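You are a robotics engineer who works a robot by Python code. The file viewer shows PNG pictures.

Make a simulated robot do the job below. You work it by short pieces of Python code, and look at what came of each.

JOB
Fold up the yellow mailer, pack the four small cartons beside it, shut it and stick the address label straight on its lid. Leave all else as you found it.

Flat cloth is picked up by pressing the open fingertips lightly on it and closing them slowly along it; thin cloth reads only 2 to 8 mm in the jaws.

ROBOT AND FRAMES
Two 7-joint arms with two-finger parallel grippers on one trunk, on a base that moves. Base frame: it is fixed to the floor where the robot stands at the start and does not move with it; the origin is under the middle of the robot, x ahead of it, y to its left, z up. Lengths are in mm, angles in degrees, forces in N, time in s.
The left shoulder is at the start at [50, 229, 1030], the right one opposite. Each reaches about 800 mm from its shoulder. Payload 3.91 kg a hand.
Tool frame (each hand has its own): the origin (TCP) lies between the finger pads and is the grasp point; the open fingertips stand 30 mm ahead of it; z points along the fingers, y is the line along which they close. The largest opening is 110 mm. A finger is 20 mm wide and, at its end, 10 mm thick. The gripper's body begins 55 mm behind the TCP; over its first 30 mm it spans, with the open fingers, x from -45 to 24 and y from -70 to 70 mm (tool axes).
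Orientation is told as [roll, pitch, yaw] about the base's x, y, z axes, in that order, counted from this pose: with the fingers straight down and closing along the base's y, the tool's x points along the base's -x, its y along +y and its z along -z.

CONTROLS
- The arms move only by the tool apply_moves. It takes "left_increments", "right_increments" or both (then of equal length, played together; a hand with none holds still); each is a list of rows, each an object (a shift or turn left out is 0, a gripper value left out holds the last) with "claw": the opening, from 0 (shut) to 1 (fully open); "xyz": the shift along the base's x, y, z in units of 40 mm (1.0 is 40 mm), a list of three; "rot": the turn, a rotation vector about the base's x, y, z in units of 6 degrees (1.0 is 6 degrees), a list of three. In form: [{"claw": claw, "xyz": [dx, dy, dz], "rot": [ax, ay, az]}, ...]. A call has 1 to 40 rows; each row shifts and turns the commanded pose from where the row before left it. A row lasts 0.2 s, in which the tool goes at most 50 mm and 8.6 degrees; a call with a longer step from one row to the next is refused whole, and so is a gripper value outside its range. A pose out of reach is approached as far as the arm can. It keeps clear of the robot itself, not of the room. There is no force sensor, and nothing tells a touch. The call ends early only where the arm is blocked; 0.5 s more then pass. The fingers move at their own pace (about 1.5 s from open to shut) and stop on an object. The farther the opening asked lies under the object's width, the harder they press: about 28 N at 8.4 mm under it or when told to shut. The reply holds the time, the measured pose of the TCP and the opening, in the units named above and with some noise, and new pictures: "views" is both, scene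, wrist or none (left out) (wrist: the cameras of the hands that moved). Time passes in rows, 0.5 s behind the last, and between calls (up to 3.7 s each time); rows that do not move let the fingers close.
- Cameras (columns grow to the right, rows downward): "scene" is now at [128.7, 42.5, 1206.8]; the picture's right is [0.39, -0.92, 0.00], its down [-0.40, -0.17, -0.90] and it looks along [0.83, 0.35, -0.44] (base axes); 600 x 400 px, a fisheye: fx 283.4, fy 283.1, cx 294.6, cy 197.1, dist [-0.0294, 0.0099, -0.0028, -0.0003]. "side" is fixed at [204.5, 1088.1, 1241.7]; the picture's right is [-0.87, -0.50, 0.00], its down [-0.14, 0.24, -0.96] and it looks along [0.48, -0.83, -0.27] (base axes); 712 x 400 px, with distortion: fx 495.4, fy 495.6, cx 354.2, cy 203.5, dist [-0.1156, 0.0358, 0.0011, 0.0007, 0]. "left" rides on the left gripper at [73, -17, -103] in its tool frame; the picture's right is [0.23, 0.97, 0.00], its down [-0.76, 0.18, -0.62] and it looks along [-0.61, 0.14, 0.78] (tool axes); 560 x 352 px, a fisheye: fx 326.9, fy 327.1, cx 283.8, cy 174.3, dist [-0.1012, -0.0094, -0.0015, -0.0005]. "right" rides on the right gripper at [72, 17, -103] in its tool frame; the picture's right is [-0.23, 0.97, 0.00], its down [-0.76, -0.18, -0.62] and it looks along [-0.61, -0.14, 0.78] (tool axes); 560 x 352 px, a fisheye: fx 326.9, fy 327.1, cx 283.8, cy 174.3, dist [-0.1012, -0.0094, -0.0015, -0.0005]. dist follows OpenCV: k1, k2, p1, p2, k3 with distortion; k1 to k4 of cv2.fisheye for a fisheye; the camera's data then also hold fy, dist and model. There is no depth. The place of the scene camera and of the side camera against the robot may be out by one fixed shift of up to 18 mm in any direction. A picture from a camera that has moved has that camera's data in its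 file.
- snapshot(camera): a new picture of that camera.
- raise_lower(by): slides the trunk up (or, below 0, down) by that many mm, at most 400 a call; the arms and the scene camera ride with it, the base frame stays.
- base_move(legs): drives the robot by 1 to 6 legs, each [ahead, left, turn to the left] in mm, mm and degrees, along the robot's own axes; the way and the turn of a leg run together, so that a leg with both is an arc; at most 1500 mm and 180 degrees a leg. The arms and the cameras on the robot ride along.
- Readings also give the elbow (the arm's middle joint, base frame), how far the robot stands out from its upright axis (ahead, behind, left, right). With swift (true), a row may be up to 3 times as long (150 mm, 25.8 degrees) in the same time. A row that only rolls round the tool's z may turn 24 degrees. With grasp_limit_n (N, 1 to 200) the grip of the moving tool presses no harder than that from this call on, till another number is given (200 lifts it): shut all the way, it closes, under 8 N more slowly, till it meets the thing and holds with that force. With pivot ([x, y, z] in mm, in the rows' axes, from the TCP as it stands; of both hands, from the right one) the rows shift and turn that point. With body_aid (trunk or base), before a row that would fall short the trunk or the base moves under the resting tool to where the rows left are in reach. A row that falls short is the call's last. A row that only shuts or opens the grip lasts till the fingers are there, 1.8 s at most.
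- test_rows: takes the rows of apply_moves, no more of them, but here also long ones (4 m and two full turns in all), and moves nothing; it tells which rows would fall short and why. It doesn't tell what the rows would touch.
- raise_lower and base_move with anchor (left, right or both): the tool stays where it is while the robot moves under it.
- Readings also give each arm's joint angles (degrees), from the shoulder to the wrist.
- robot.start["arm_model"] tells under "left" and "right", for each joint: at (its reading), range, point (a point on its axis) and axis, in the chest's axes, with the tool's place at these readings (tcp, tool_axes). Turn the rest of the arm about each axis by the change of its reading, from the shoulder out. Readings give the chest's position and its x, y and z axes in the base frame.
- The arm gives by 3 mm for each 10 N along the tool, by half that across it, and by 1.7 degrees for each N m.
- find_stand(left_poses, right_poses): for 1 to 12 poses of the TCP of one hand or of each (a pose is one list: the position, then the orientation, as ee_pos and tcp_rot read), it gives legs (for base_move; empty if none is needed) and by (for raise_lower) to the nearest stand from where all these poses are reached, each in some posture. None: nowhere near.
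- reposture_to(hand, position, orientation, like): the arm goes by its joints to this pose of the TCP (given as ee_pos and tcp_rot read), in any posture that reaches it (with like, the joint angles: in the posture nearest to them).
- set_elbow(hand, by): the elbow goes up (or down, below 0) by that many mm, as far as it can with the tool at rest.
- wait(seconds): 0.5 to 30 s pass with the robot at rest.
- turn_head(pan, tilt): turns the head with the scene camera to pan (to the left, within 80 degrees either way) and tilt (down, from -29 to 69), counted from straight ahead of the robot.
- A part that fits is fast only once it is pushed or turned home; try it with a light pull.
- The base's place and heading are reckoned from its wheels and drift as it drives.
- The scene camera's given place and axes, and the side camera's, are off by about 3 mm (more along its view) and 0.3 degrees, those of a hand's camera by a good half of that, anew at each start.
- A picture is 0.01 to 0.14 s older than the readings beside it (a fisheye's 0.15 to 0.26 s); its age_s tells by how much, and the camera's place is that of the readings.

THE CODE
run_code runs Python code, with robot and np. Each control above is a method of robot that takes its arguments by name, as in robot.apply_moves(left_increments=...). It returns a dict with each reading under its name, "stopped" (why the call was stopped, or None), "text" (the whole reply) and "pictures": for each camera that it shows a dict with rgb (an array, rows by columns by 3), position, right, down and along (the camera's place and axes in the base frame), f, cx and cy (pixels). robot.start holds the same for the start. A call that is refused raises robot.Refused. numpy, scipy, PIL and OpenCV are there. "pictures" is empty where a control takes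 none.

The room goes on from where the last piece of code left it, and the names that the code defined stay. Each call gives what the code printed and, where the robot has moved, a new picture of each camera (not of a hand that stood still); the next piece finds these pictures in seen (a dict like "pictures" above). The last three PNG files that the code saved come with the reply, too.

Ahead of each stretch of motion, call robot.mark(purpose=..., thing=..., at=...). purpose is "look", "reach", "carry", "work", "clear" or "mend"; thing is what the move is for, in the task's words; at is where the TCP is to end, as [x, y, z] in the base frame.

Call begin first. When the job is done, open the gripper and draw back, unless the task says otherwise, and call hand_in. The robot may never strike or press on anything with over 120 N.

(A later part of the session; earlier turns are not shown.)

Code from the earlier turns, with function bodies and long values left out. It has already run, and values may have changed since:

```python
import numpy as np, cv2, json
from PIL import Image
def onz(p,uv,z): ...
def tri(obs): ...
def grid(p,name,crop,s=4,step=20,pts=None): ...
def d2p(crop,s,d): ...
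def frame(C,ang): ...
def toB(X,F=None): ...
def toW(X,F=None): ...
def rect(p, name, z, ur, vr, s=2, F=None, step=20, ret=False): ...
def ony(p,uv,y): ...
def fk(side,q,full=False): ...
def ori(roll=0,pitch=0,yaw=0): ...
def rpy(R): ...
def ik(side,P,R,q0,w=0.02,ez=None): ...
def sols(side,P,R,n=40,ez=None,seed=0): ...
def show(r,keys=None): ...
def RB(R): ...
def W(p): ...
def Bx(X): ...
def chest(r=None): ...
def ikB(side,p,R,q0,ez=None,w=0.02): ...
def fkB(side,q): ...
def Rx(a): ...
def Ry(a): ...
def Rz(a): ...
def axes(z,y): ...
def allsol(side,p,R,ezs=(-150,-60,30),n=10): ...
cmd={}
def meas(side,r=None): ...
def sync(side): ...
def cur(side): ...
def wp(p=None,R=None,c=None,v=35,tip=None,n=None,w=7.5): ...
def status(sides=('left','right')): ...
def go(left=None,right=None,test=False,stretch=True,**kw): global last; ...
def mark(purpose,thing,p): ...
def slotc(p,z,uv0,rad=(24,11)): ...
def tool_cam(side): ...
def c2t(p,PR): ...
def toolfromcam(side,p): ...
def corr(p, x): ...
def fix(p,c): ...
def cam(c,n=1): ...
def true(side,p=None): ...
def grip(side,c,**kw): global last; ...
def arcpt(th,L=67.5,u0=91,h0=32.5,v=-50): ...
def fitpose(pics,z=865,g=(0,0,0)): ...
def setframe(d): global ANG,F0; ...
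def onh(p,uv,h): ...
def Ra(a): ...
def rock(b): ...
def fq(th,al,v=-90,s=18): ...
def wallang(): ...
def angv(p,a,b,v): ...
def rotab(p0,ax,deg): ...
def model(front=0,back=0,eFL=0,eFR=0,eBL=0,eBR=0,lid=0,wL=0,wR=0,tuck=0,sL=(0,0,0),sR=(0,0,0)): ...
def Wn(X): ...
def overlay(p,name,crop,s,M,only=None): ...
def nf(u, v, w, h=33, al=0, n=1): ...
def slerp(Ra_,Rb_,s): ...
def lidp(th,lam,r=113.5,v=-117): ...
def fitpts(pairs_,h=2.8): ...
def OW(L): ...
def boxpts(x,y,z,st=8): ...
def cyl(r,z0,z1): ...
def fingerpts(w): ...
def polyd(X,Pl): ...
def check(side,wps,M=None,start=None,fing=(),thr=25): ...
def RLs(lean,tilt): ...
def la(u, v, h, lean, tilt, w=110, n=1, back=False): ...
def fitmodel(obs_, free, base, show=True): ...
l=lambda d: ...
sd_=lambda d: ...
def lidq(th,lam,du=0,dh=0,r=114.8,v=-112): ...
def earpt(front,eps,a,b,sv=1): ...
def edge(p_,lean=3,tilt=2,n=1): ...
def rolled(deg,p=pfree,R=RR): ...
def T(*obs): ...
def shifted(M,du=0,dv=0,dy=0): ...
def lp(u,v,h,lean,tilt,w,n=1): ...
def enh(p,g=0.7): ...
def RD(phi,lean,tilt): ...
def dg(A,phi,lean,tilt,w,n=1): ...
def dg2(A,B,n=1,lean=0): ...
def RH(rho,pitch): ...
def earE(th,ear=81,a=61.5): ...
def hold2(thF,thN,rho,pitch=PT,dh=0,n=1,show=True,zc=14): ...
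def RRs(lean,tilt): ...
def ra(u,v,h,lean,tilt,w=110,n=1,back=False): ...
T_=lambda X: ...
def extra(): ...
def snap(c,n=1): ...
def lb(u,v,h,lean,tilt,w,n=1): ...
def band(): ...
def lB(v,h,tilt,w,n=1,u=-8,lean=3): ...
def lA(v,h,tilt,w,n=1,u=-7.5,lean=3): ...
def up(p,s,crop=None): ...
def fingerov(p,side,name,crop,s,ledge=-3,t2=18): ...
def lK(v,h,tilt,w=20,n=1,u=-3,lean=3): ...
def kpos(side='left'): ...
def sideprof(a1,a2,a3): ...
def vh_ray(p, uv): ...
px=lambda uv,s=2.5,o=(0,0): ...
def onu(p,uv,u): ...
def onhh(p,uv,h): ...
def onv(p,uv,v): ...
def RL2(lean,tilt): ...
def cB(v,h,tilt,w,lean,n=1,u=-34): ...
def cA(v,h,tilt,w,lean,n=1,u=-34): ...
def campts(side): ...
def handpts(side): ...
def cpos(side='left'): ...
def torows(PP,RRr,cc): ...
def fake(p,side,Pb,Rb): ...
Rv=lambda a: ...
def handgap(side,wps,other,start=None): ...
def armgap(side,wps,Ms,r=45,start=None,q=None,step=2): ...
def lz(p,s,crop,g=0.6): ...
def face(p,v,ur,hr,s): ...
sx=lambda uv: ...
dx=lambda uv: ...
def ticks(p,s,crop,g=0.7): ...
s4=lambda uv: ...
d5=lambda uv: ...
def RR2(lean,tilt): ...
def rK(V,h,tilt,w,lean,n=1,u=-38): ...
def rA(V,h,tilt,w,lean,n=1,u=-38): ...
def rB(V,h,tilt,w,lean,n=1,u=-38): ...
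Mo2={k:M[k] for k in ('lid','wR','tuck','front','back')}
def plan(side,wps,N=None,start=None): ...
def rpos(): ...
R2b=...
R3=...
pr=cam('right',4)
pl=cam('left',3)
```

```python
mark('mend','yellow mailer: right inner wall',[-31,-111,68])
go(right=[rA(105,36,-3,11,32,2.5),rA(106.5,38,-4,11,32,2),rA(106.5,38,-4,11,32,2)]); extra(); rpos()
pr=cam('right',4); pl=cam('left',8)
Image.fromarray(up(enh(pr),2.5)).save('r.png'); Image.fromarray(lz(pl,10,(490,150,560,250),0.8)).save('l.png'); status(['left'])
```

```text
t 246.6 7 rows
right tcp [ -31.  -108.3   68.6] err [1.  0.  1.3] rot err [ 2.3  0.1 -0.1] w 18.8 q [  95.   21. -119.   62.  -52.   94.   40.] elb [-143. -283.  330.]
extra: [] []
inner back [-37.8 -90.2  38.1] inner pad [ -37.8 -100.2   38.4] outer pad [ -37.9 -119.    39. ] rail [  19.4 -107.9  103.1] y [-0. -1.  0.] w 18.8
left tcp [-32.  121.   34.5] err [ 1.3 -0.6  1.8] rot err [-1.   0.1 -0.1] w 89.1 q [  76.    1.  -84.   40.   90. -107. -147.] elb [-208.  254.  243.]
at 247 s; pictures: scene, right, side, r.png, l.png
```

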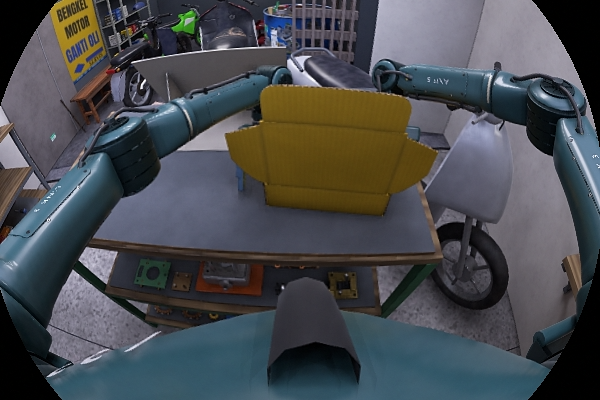

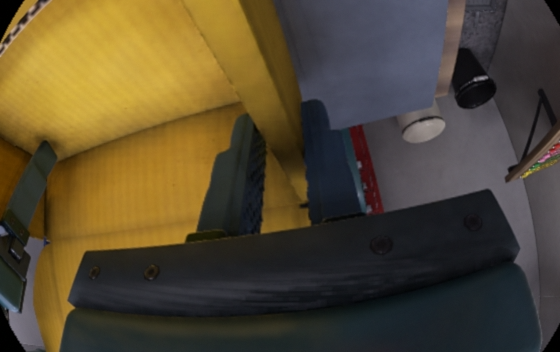

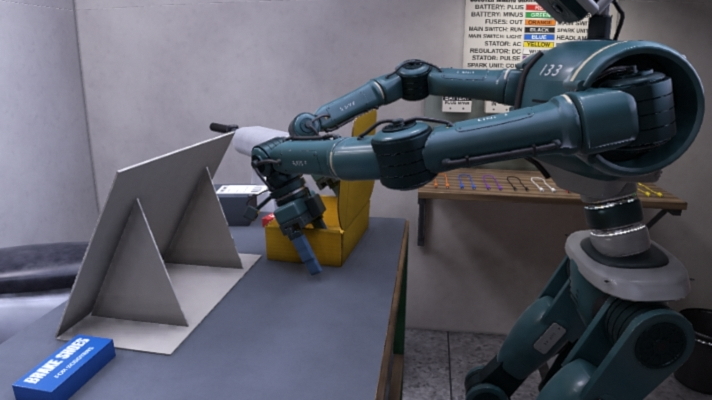

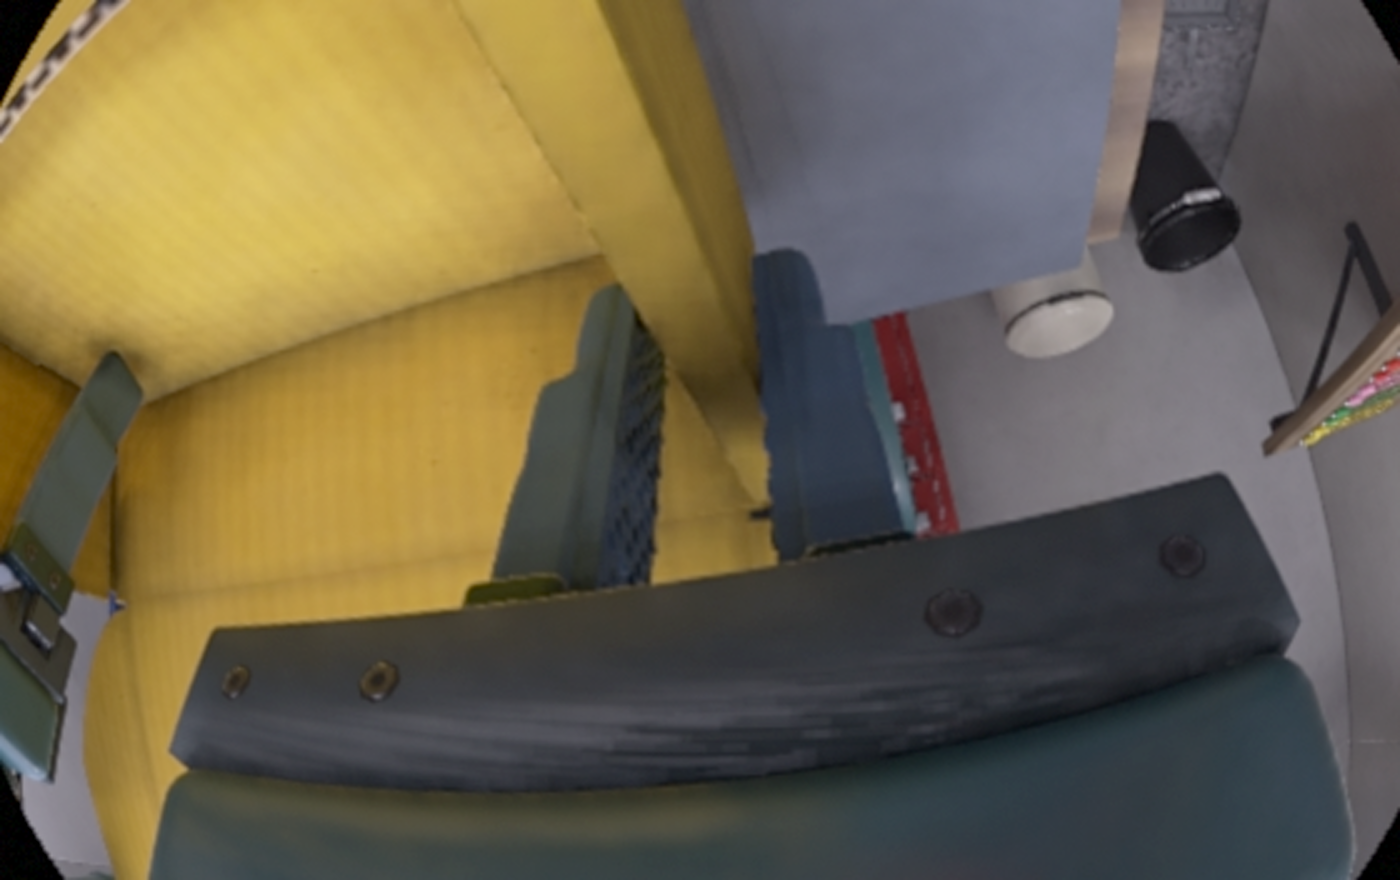

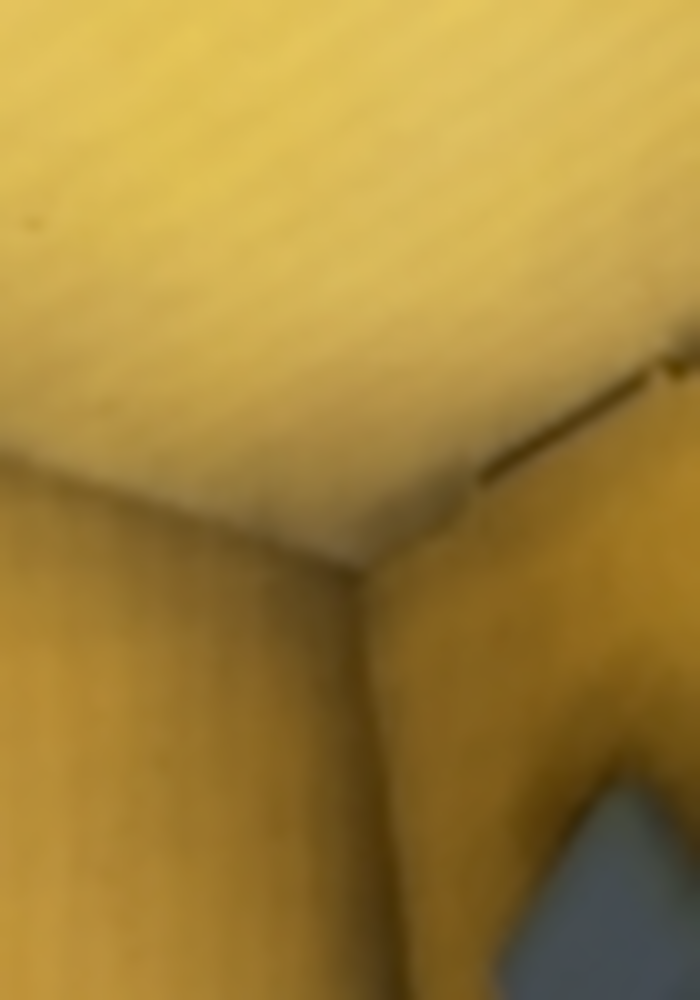

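```python
for nm,uvs in (('inner sil',[(455,0),(540,150),(600,250)]),('strip outer',[(598,0),(665,190),(720,330)]),('foot',[(682,0),(725,150),(750,240)])):
    for uv in uvs:
        c,r=vh_ray(pr,px(uv)); print(nm,uv,c,[round(float(c[0]+r[0]/r[1]*(h-c[1])),1) for h in (76,73,70,1)])
l10=lambda uv:px(uv,10,(490,150))
print('tab',onu(pl,l10((482,483)),-53),onu(pl,l10((648,376)),-25),onhh(pl,l10((482,483)),3.5),onhh(pl,l10((648,376)),3.5),'corner',onhh(pl,l10((358,572)),3),onu(pl,l10((358,572)),-73))
ps=cam('scene',4); pd=cam('side',4)
Image.fromarray(ticks(ps,6,(220,70,460,230))).save('s.png'); Image.fromarray(ticks(pd,7,(240,150,400,280))).save('d.png'); Image.fromarray(lz(pr,8,(160,0,330,150),0.9)).save('r.png')
```

```text
inner sil (455, 0) [-125.2  116.4] [-110.3, -109.2, -108.1, -82.6]
inner sil (540, 150) [-125.2  116.4] [-109.9, -108.8, -107.6, -81.5]
inner sil (600, 250) [-125.2  116.4] [-109.8, -108.7, -107.5, -81.2]
strip outer (598, 0) [-125.2  116.4] [-118.3, -117.8, -117.2, -105.4]
strip outer (665, 190) [-125.2  116.4] [-117.3, -116.7, -116.1, -102.6]
strip outer (720, 330) [-125.2  116.4] [-116.8, -116.2, -115.6, -101.3]
foot (682, 0) [-125.2  116.4] [-123.2, -123.0, -122.9, -119.4]
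foot (725, 150) [-125.2  116.4] [-122.9, -122.7, -122.5, -118.5]
foot (750, 240) [-125.2  116.4] [-122.7, -122.5, -122.3, -118.1]
tab [-53.  -99.7   4.9] [-25.  -89.    8.6] [ -55.1 -103.4    3.5] [ -31.4 -102.6    3.5] corner [ -76.5 -109.1    3. ] [ -73.  -103.6    5. ]
at 247 s; pictures: s.png, d.png, r.png
```

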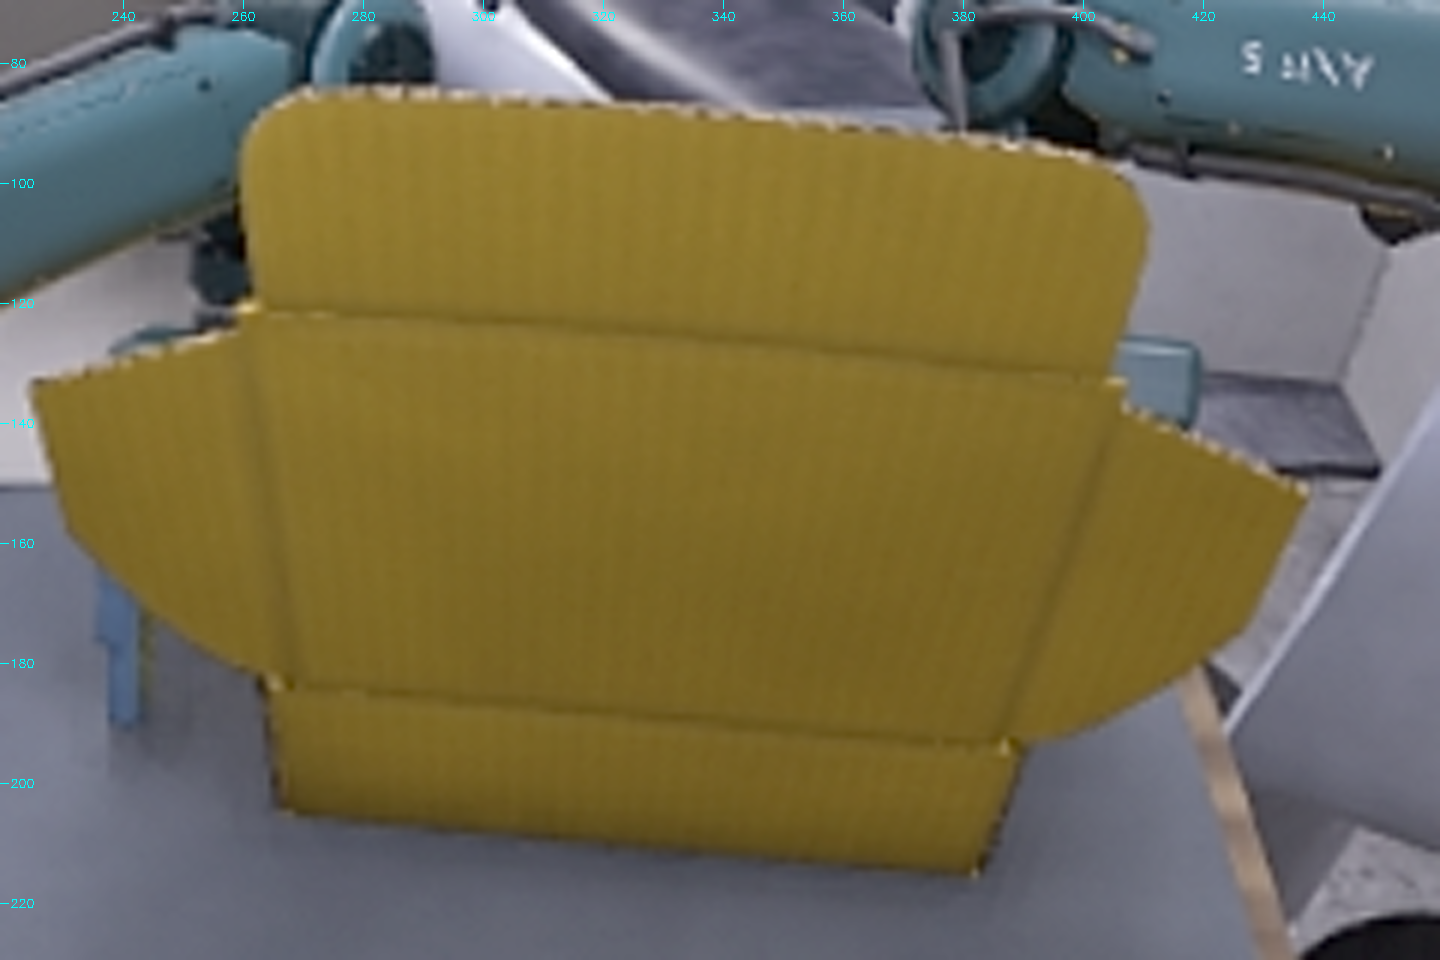

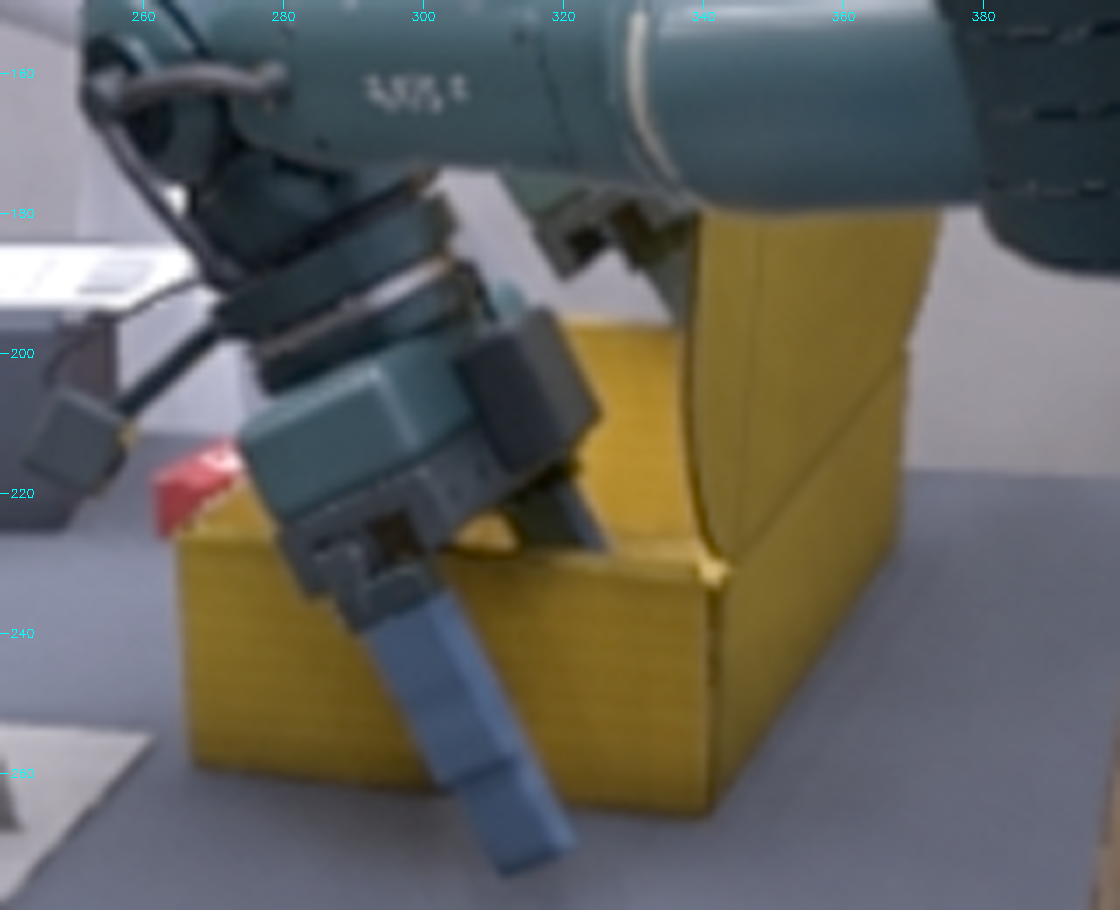

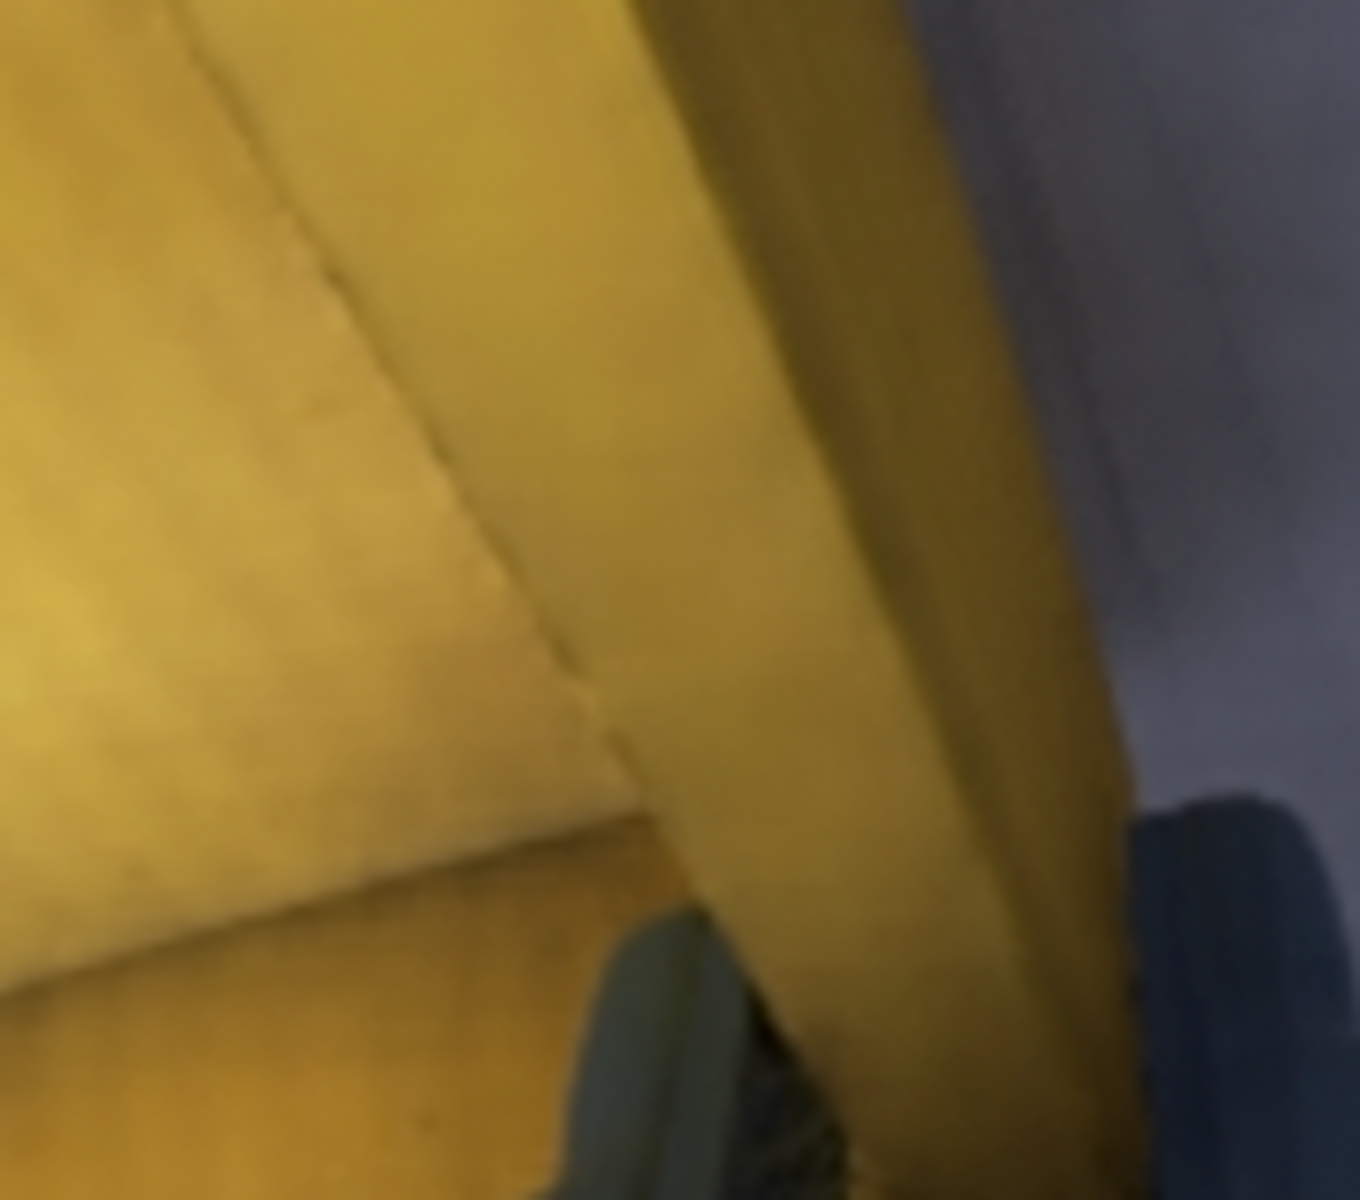

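```python
cmd['right'][2]=19.
Rw=[rA(99,35,-2,19,32,1.5),rA(84,33,0,35,32,2.5),rA(81,14,0,38,32,3),rA(90,14,-1,29,32,1.5),rA(103,15,-3,16,32,2),rA(109,15.5,-4,11,32,1.5),rA(109,15,-4,11,32,2)]
LEAD=2
mark('mend','yellow mailer: right inner wall',[-31,-112,45])
go(right=Rw); extra(); rpos()
pr=cam('right',4); pl=cam('left',8)
Image.fromarray(up(enh(pr),2.5)).save('r.png'); Image.fromarray(lz(pl,10,(490,150,560,250),0.8)).save('l.png'); status(['left'])
```

```text
t 249.8 14 rows
right tcp [ -31.1 -108.1   50. ] err [1.  2.8 5.7] rot err [ 3.4  0.6 -0.1] w 20.1 q [  92.   21. -119.   60.  -52.   93.   39.] elb [-144. -282.  319.]
extra: [] []
inner back [-39.4 -89.8  21. ] inner pad [-39.4 -99.8  21.1] outer pad [ -39.5 -119.9   21.3] rail [  18.2 -109.4   85.2] y [-0. -1.  0.] w 20.1
left tcp [-32.2 120.9  34. ] err [ 1.1 -0.7  1.3] rot err [-0.9 -0.1  0. ] w 89.6 q [  76.    1.  -84.   40.   90. -107. -147.] elb [-210.  258.  241.]
at 250 s; pictures: scene, right, side, r.png, l.png
```

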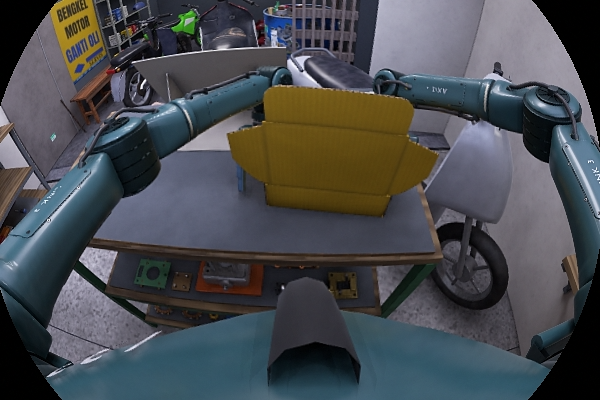

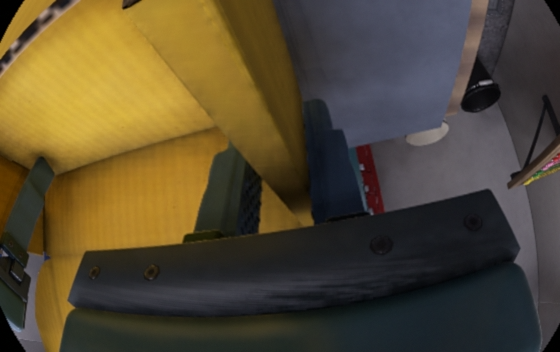

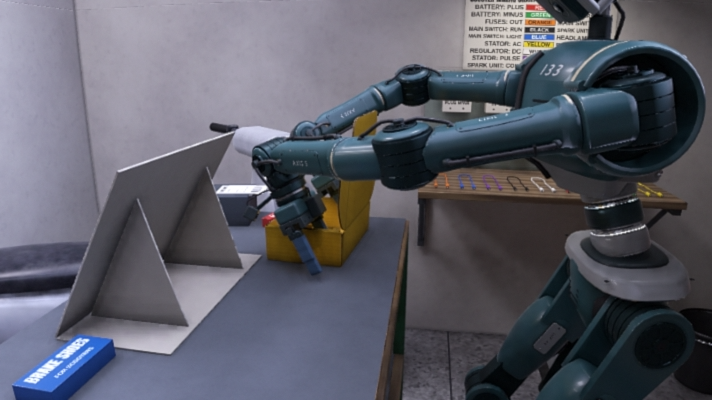

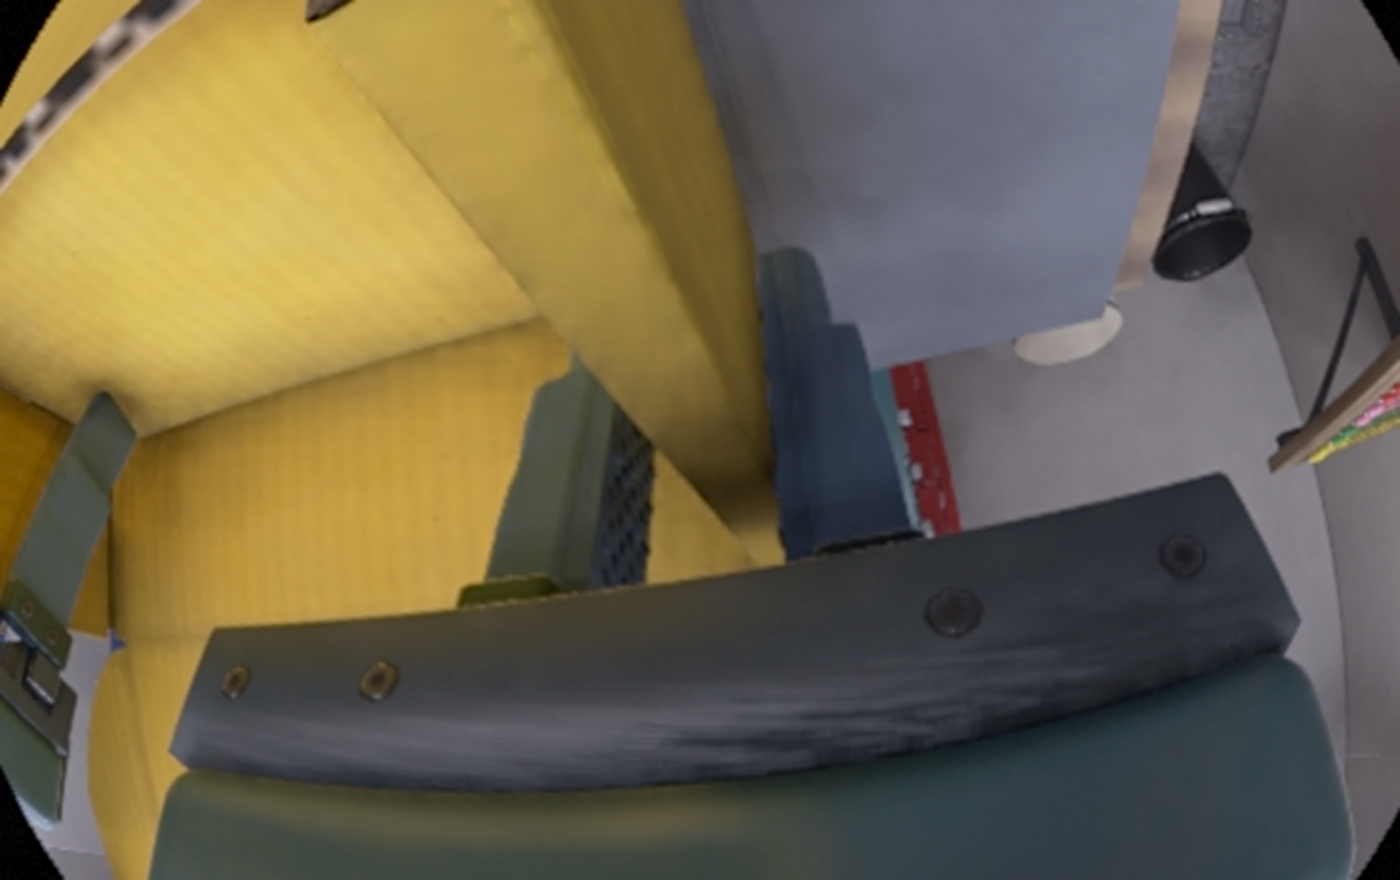

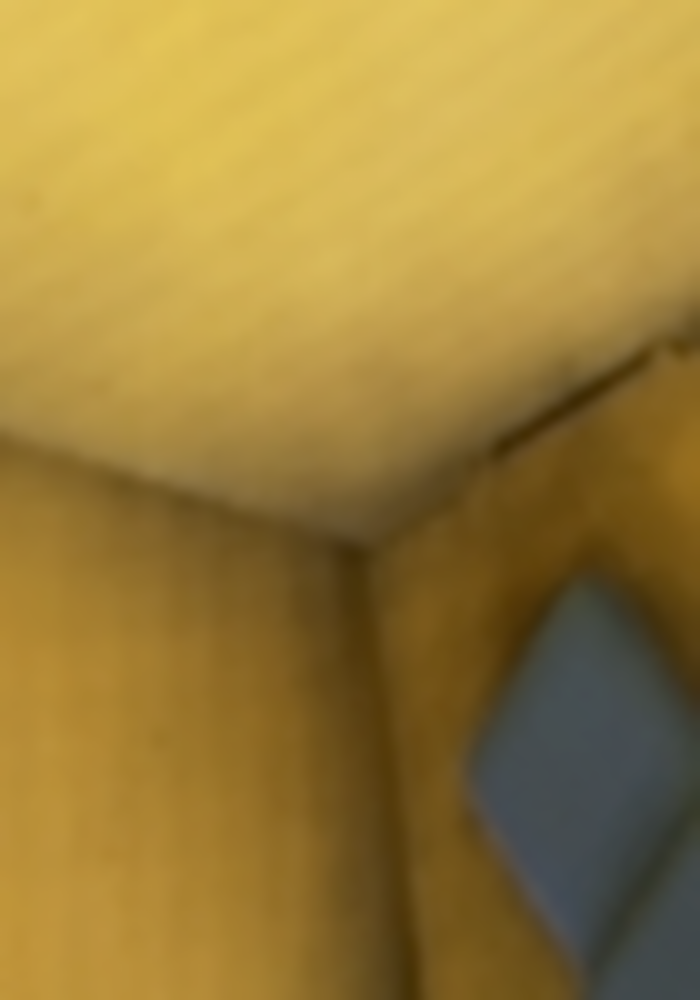

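```python
cmd['right'][2]=20.
Rw=[rA(99,21.5,-2,28,32,3),rA(99,22,-2,28,32,1.5),rA(112.5,25.5,-3,28,32,4),rA(112.5,25.5,-3,28,32,1.5)]
LEAD=2
mark('mend','yellow mailer: right inner wall',[-31,-124,56])
go(right=Rw); extra(); rpos()
pr=cam('right',4); pl=cam('left',8)
Image.fromarray(up(enh(pr),2.5)).save('r.png'); Image.fromarray(lz(pl,10,(490,150,560,250),0.8)).save('l.png'); status(['left'])
```

```text
t 251.9 10 rows
right tcp [ -31.7 -119.3   56.4] err [0.4 4.  1.2] rot err [1.2 0.3 0. ] w 30.8 q [  94.   23. -119.   62.  -53.   93.   40.] elb [-147. -291.  328.]
extra: [] []
inner back [-40.2 -96.   24.8] inner pad [ -40.2 -106.    25.1] outer pad [ -40.1 -136.8   26.1] rail [  17.2 -119.2   89.9] y [ 0. -1.  0.] w 30.8
left tcp [-31.4 118.7  34.9] err [ 1.8 -2.9  2.2] rot err [-1.3  0.  -0.1] w 89.8 q [  76.    1.  -84.   40.   90. -107. -147.] elb [-210.  258.  241.]
at 252 s; pictures: scene, right, side, r.png, l.png
```

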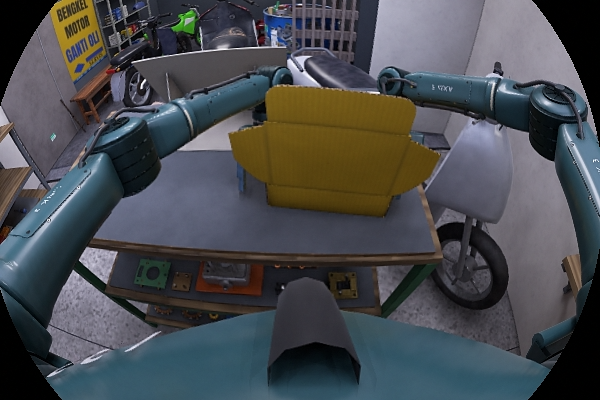

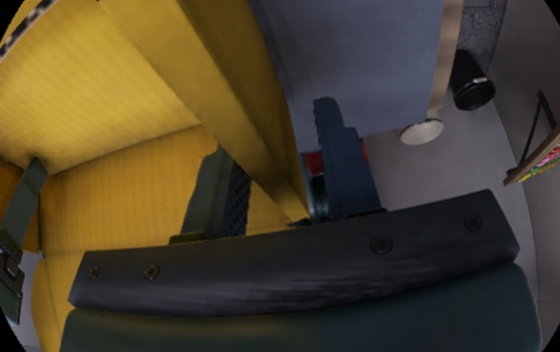

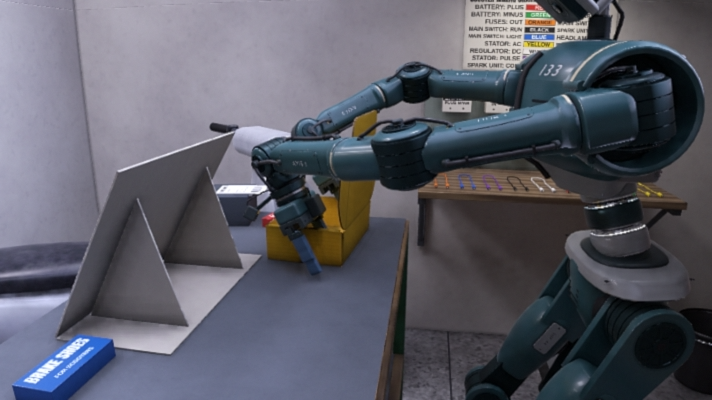

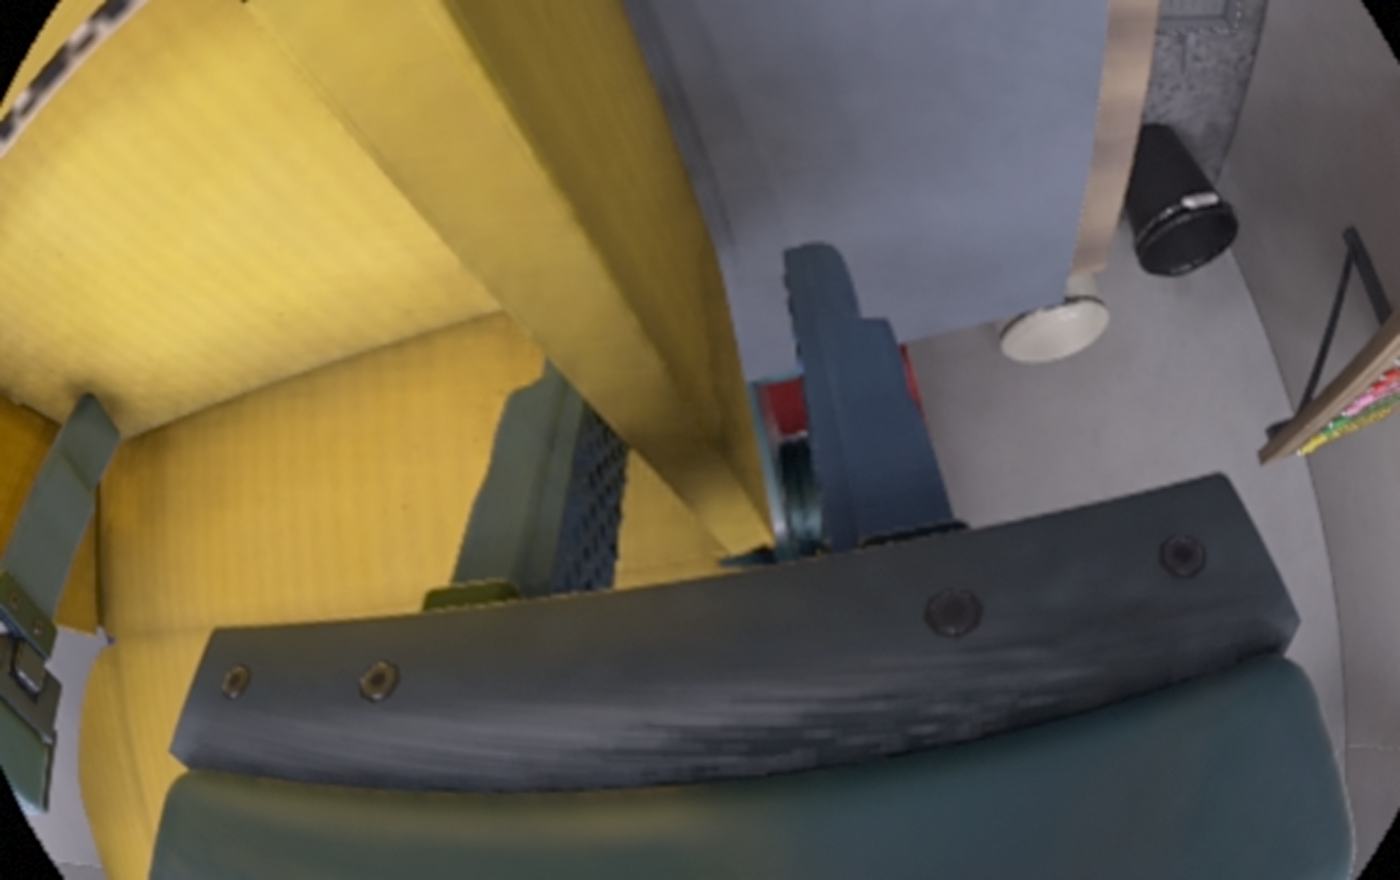

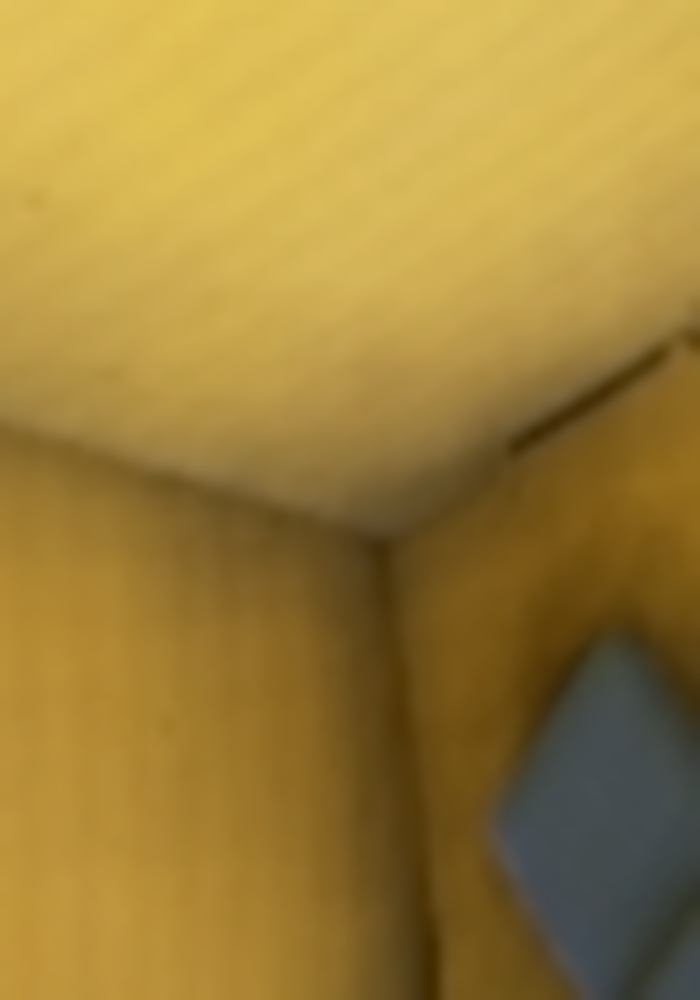

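```python
for nm,uvs in (('inner sil',[(250,5),(450,255),(600,420)]),('strip outer',[(440,0),(555,190),(680,400)]),('foot',[(625,0),(690,180),(720,265)])):
    for uv in uvs:
        c,r=vh_ray(pr,px(uv)); print(nm,uv,c,[round(float(c[0]+r[0]/r[1]*(h-c[1])),1) for h in (76,73,70,1)])
print('strip end',[np.round(onu(pr,px((247,3)),u),1) for u in (70,71,72)],'near end',onu(pr,px((773,545)),-74),onu(pr,px((735,557)),-71))
print('tab',onhh(pl,l10((512,450)),3.5),onhh(pl,l10((668,348)),3.5),'corner',onhh(pl,l10((382,541)),3),onu(pl,l10((382,541)),-73))
Image.fromarray(lz(pl,8,(420,120,560,300),0.8)).save('l.png')
ps=cam('scene',4); pd=cam('side',4)
Image.fromarray(ticks(ps,6,(220,70,460,230))).save('s.png'); Image.fromarray(ticks(pd,7,(240,150,400,280))).save('d.png')
```

```text
inner sil (250, 5) [-136.2  103.1] [-118.6, -116.7, -114.7, -70.0]
inner sil (450, 255) [-136.2  103.1] [-118.0, -116.0, -114.0, -67.7]
inner sil (600, 420) [-136.2  103.1] [-117.8, -115.8, -113.7, -67.0]
strip outer (440, 0) [-136.2  103.1] [-125.8, -124.6, -123.5, -97.1]
strip outer (555, 190) [-136.2  103.1] [-125.7, -124.5, -123.4, -96.7]
strip outer (680, 400) [-136.2  103.1] [-125.3, -124.1, -122.9, -95.1]
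foot (625, 0) [-136.2  103.1] [-132.8, -132.4, -132.0, -123.3]
foot (690, 180) [-136.2  103.1] [-132.6, -132.2, -131.8, -122.7]
foot (720, 265) [-136.2  103.1] [-132.5, -132.1, -131.7, -122.4]
strip end [array([  70. , -117.7,   74.6]), array([  71. , -119.1,   76.8]), array([  72. , -120.5,   79. ])] near end [ -74.  -123.3   71. ] [ -71.  -115.9   72.5]
tab [ -52.4 -107.     3.5] [ -29.9 -106.2    3.5] corner [ -74.3 -112.     3. ] [ -73.  -109.9    3.8]
at 252 s; pictures: l.png, s.png, d.png
```

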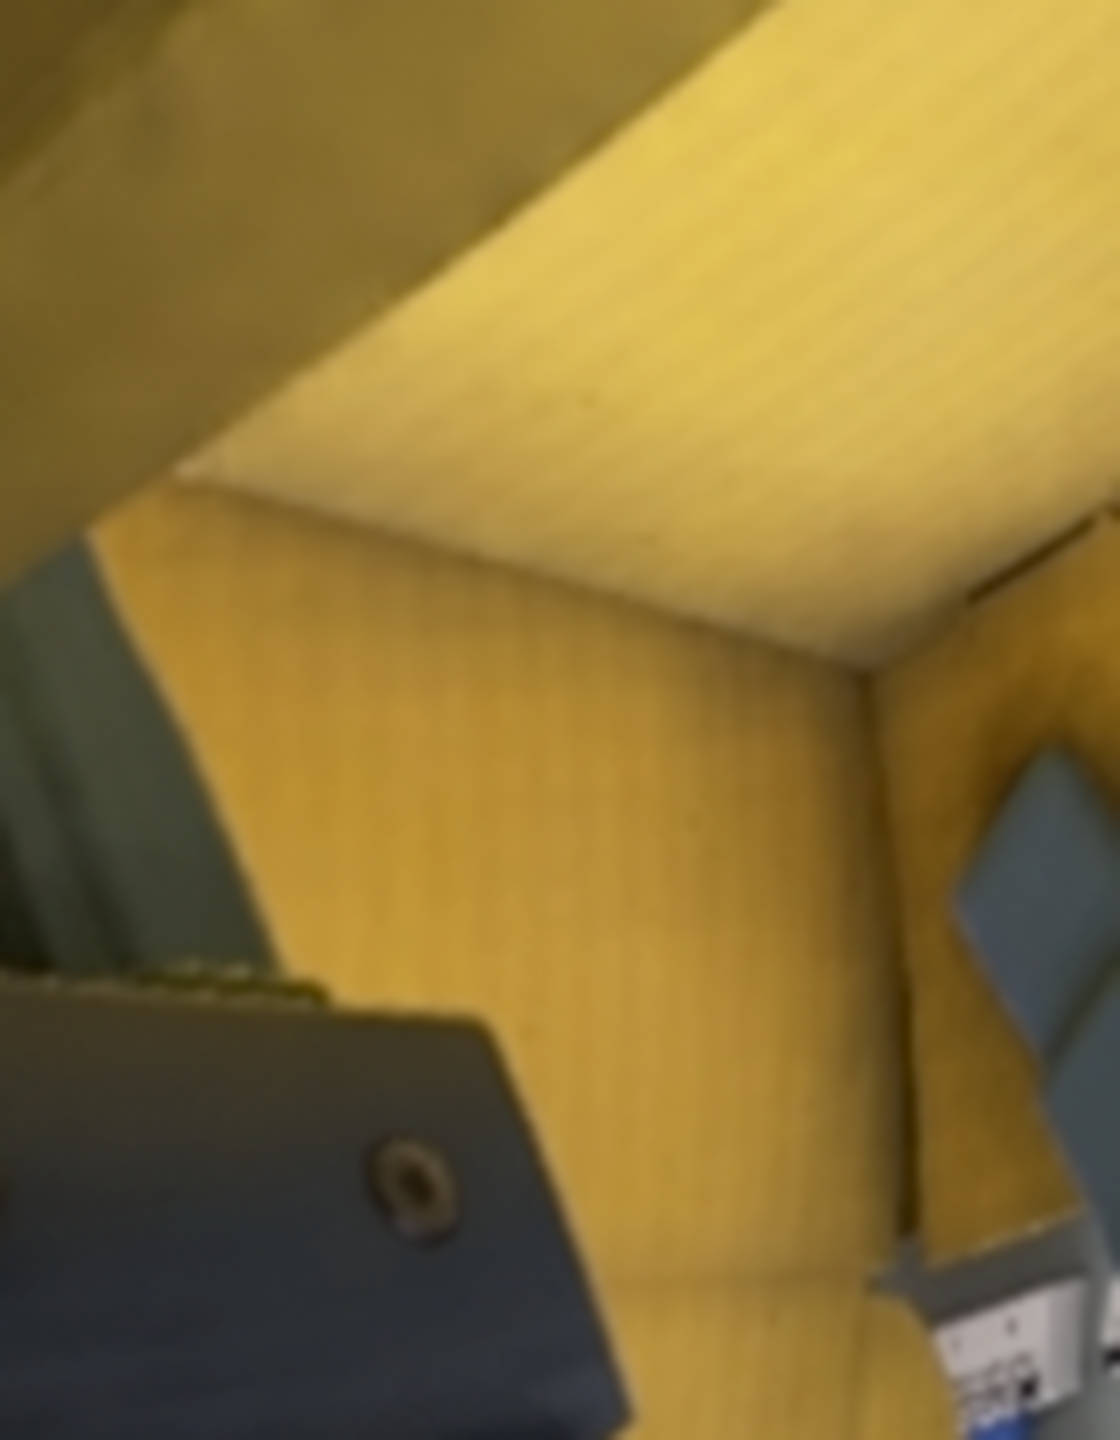

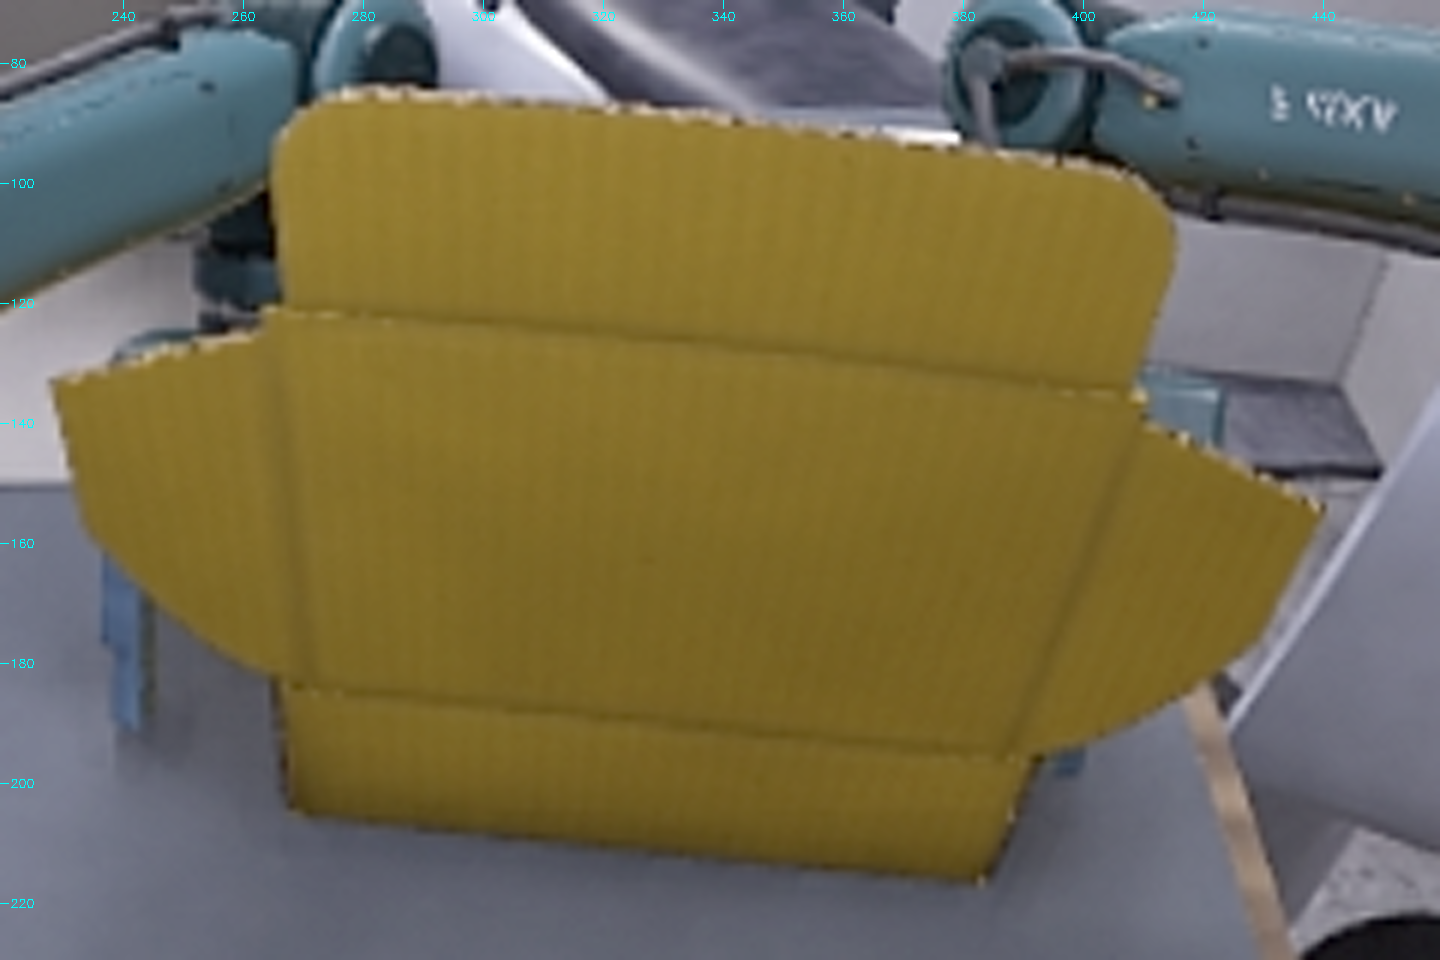

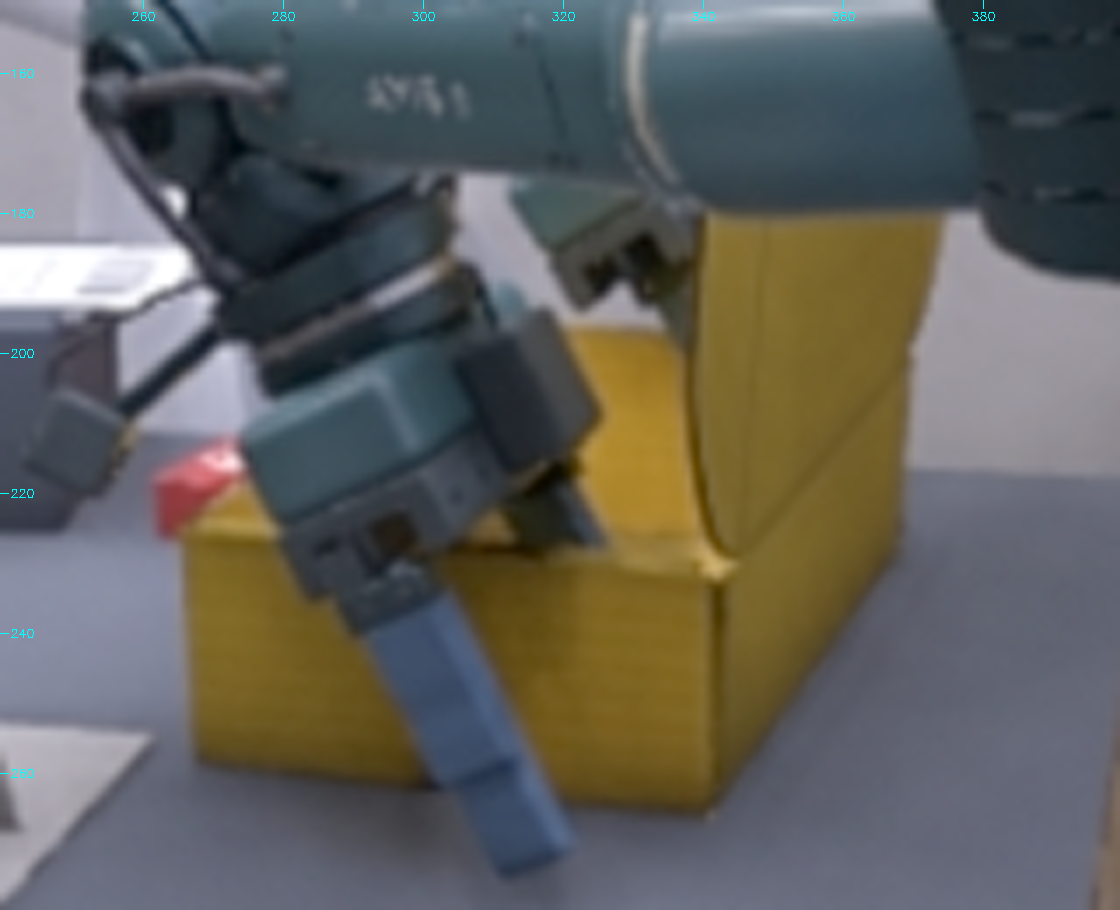

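```python
def withc(k,c): k=dict(k); k['c']=c; return k
Rw=[rA(97,25,-6,38,32,2),rA(92,13,-10,42,32,3),rA(92,12.5,-10,42,32,1.5)]
check('right',Rw,Mo2,thr=25)
LEAD=2
mark('mend','yellow mailer: right inner wall',[-31,-110,46])
go(right=Rw); extra(); rpos()
pr=cam('right',4); pl=cam('left',8)
Image.fromarray(up(enh(pr),2.5)).save('r.png'); Image.fromarray(lz(pl,10,(490,150,560,250),0.8)).save('l.png'); status(['left'])
```

```text
right 7 rows {'front': (16.1, 7), 'hmin': (66.0, 7), 'f:hmin': (9.1, 7)}
t 253.5 7 rows
right tcp [ -31.6 -107.3   45.6] err [ 0.5 -1.5  0.9] rot err [ 0.6  0.1 -0. ] w 42.3 q [  93.   17. -121.   58.  -55.   96.   44.] elb [-141. -259.  319.]
extra: [] []
inner back [-40.3 -83.2  10.4] inner pad [-40.3 -93.1  12. ] outer pad [ -40.4 -134.8   19.1] rail [  16.8 -103.2   79.1] y [-0.  -1.   0.2] w 42.3
left tcp [-31.5 118.5  35. ] err [ 1.8 -3.1  2.3] rot err [-1.3  0.  -0.1] w 89.6 q [  76.    1.  -84.   40.   90. -107. -147.] elb [-210.  258.  241.]
at 254 s; pictures: scene, right, side, r.png, l.png
```

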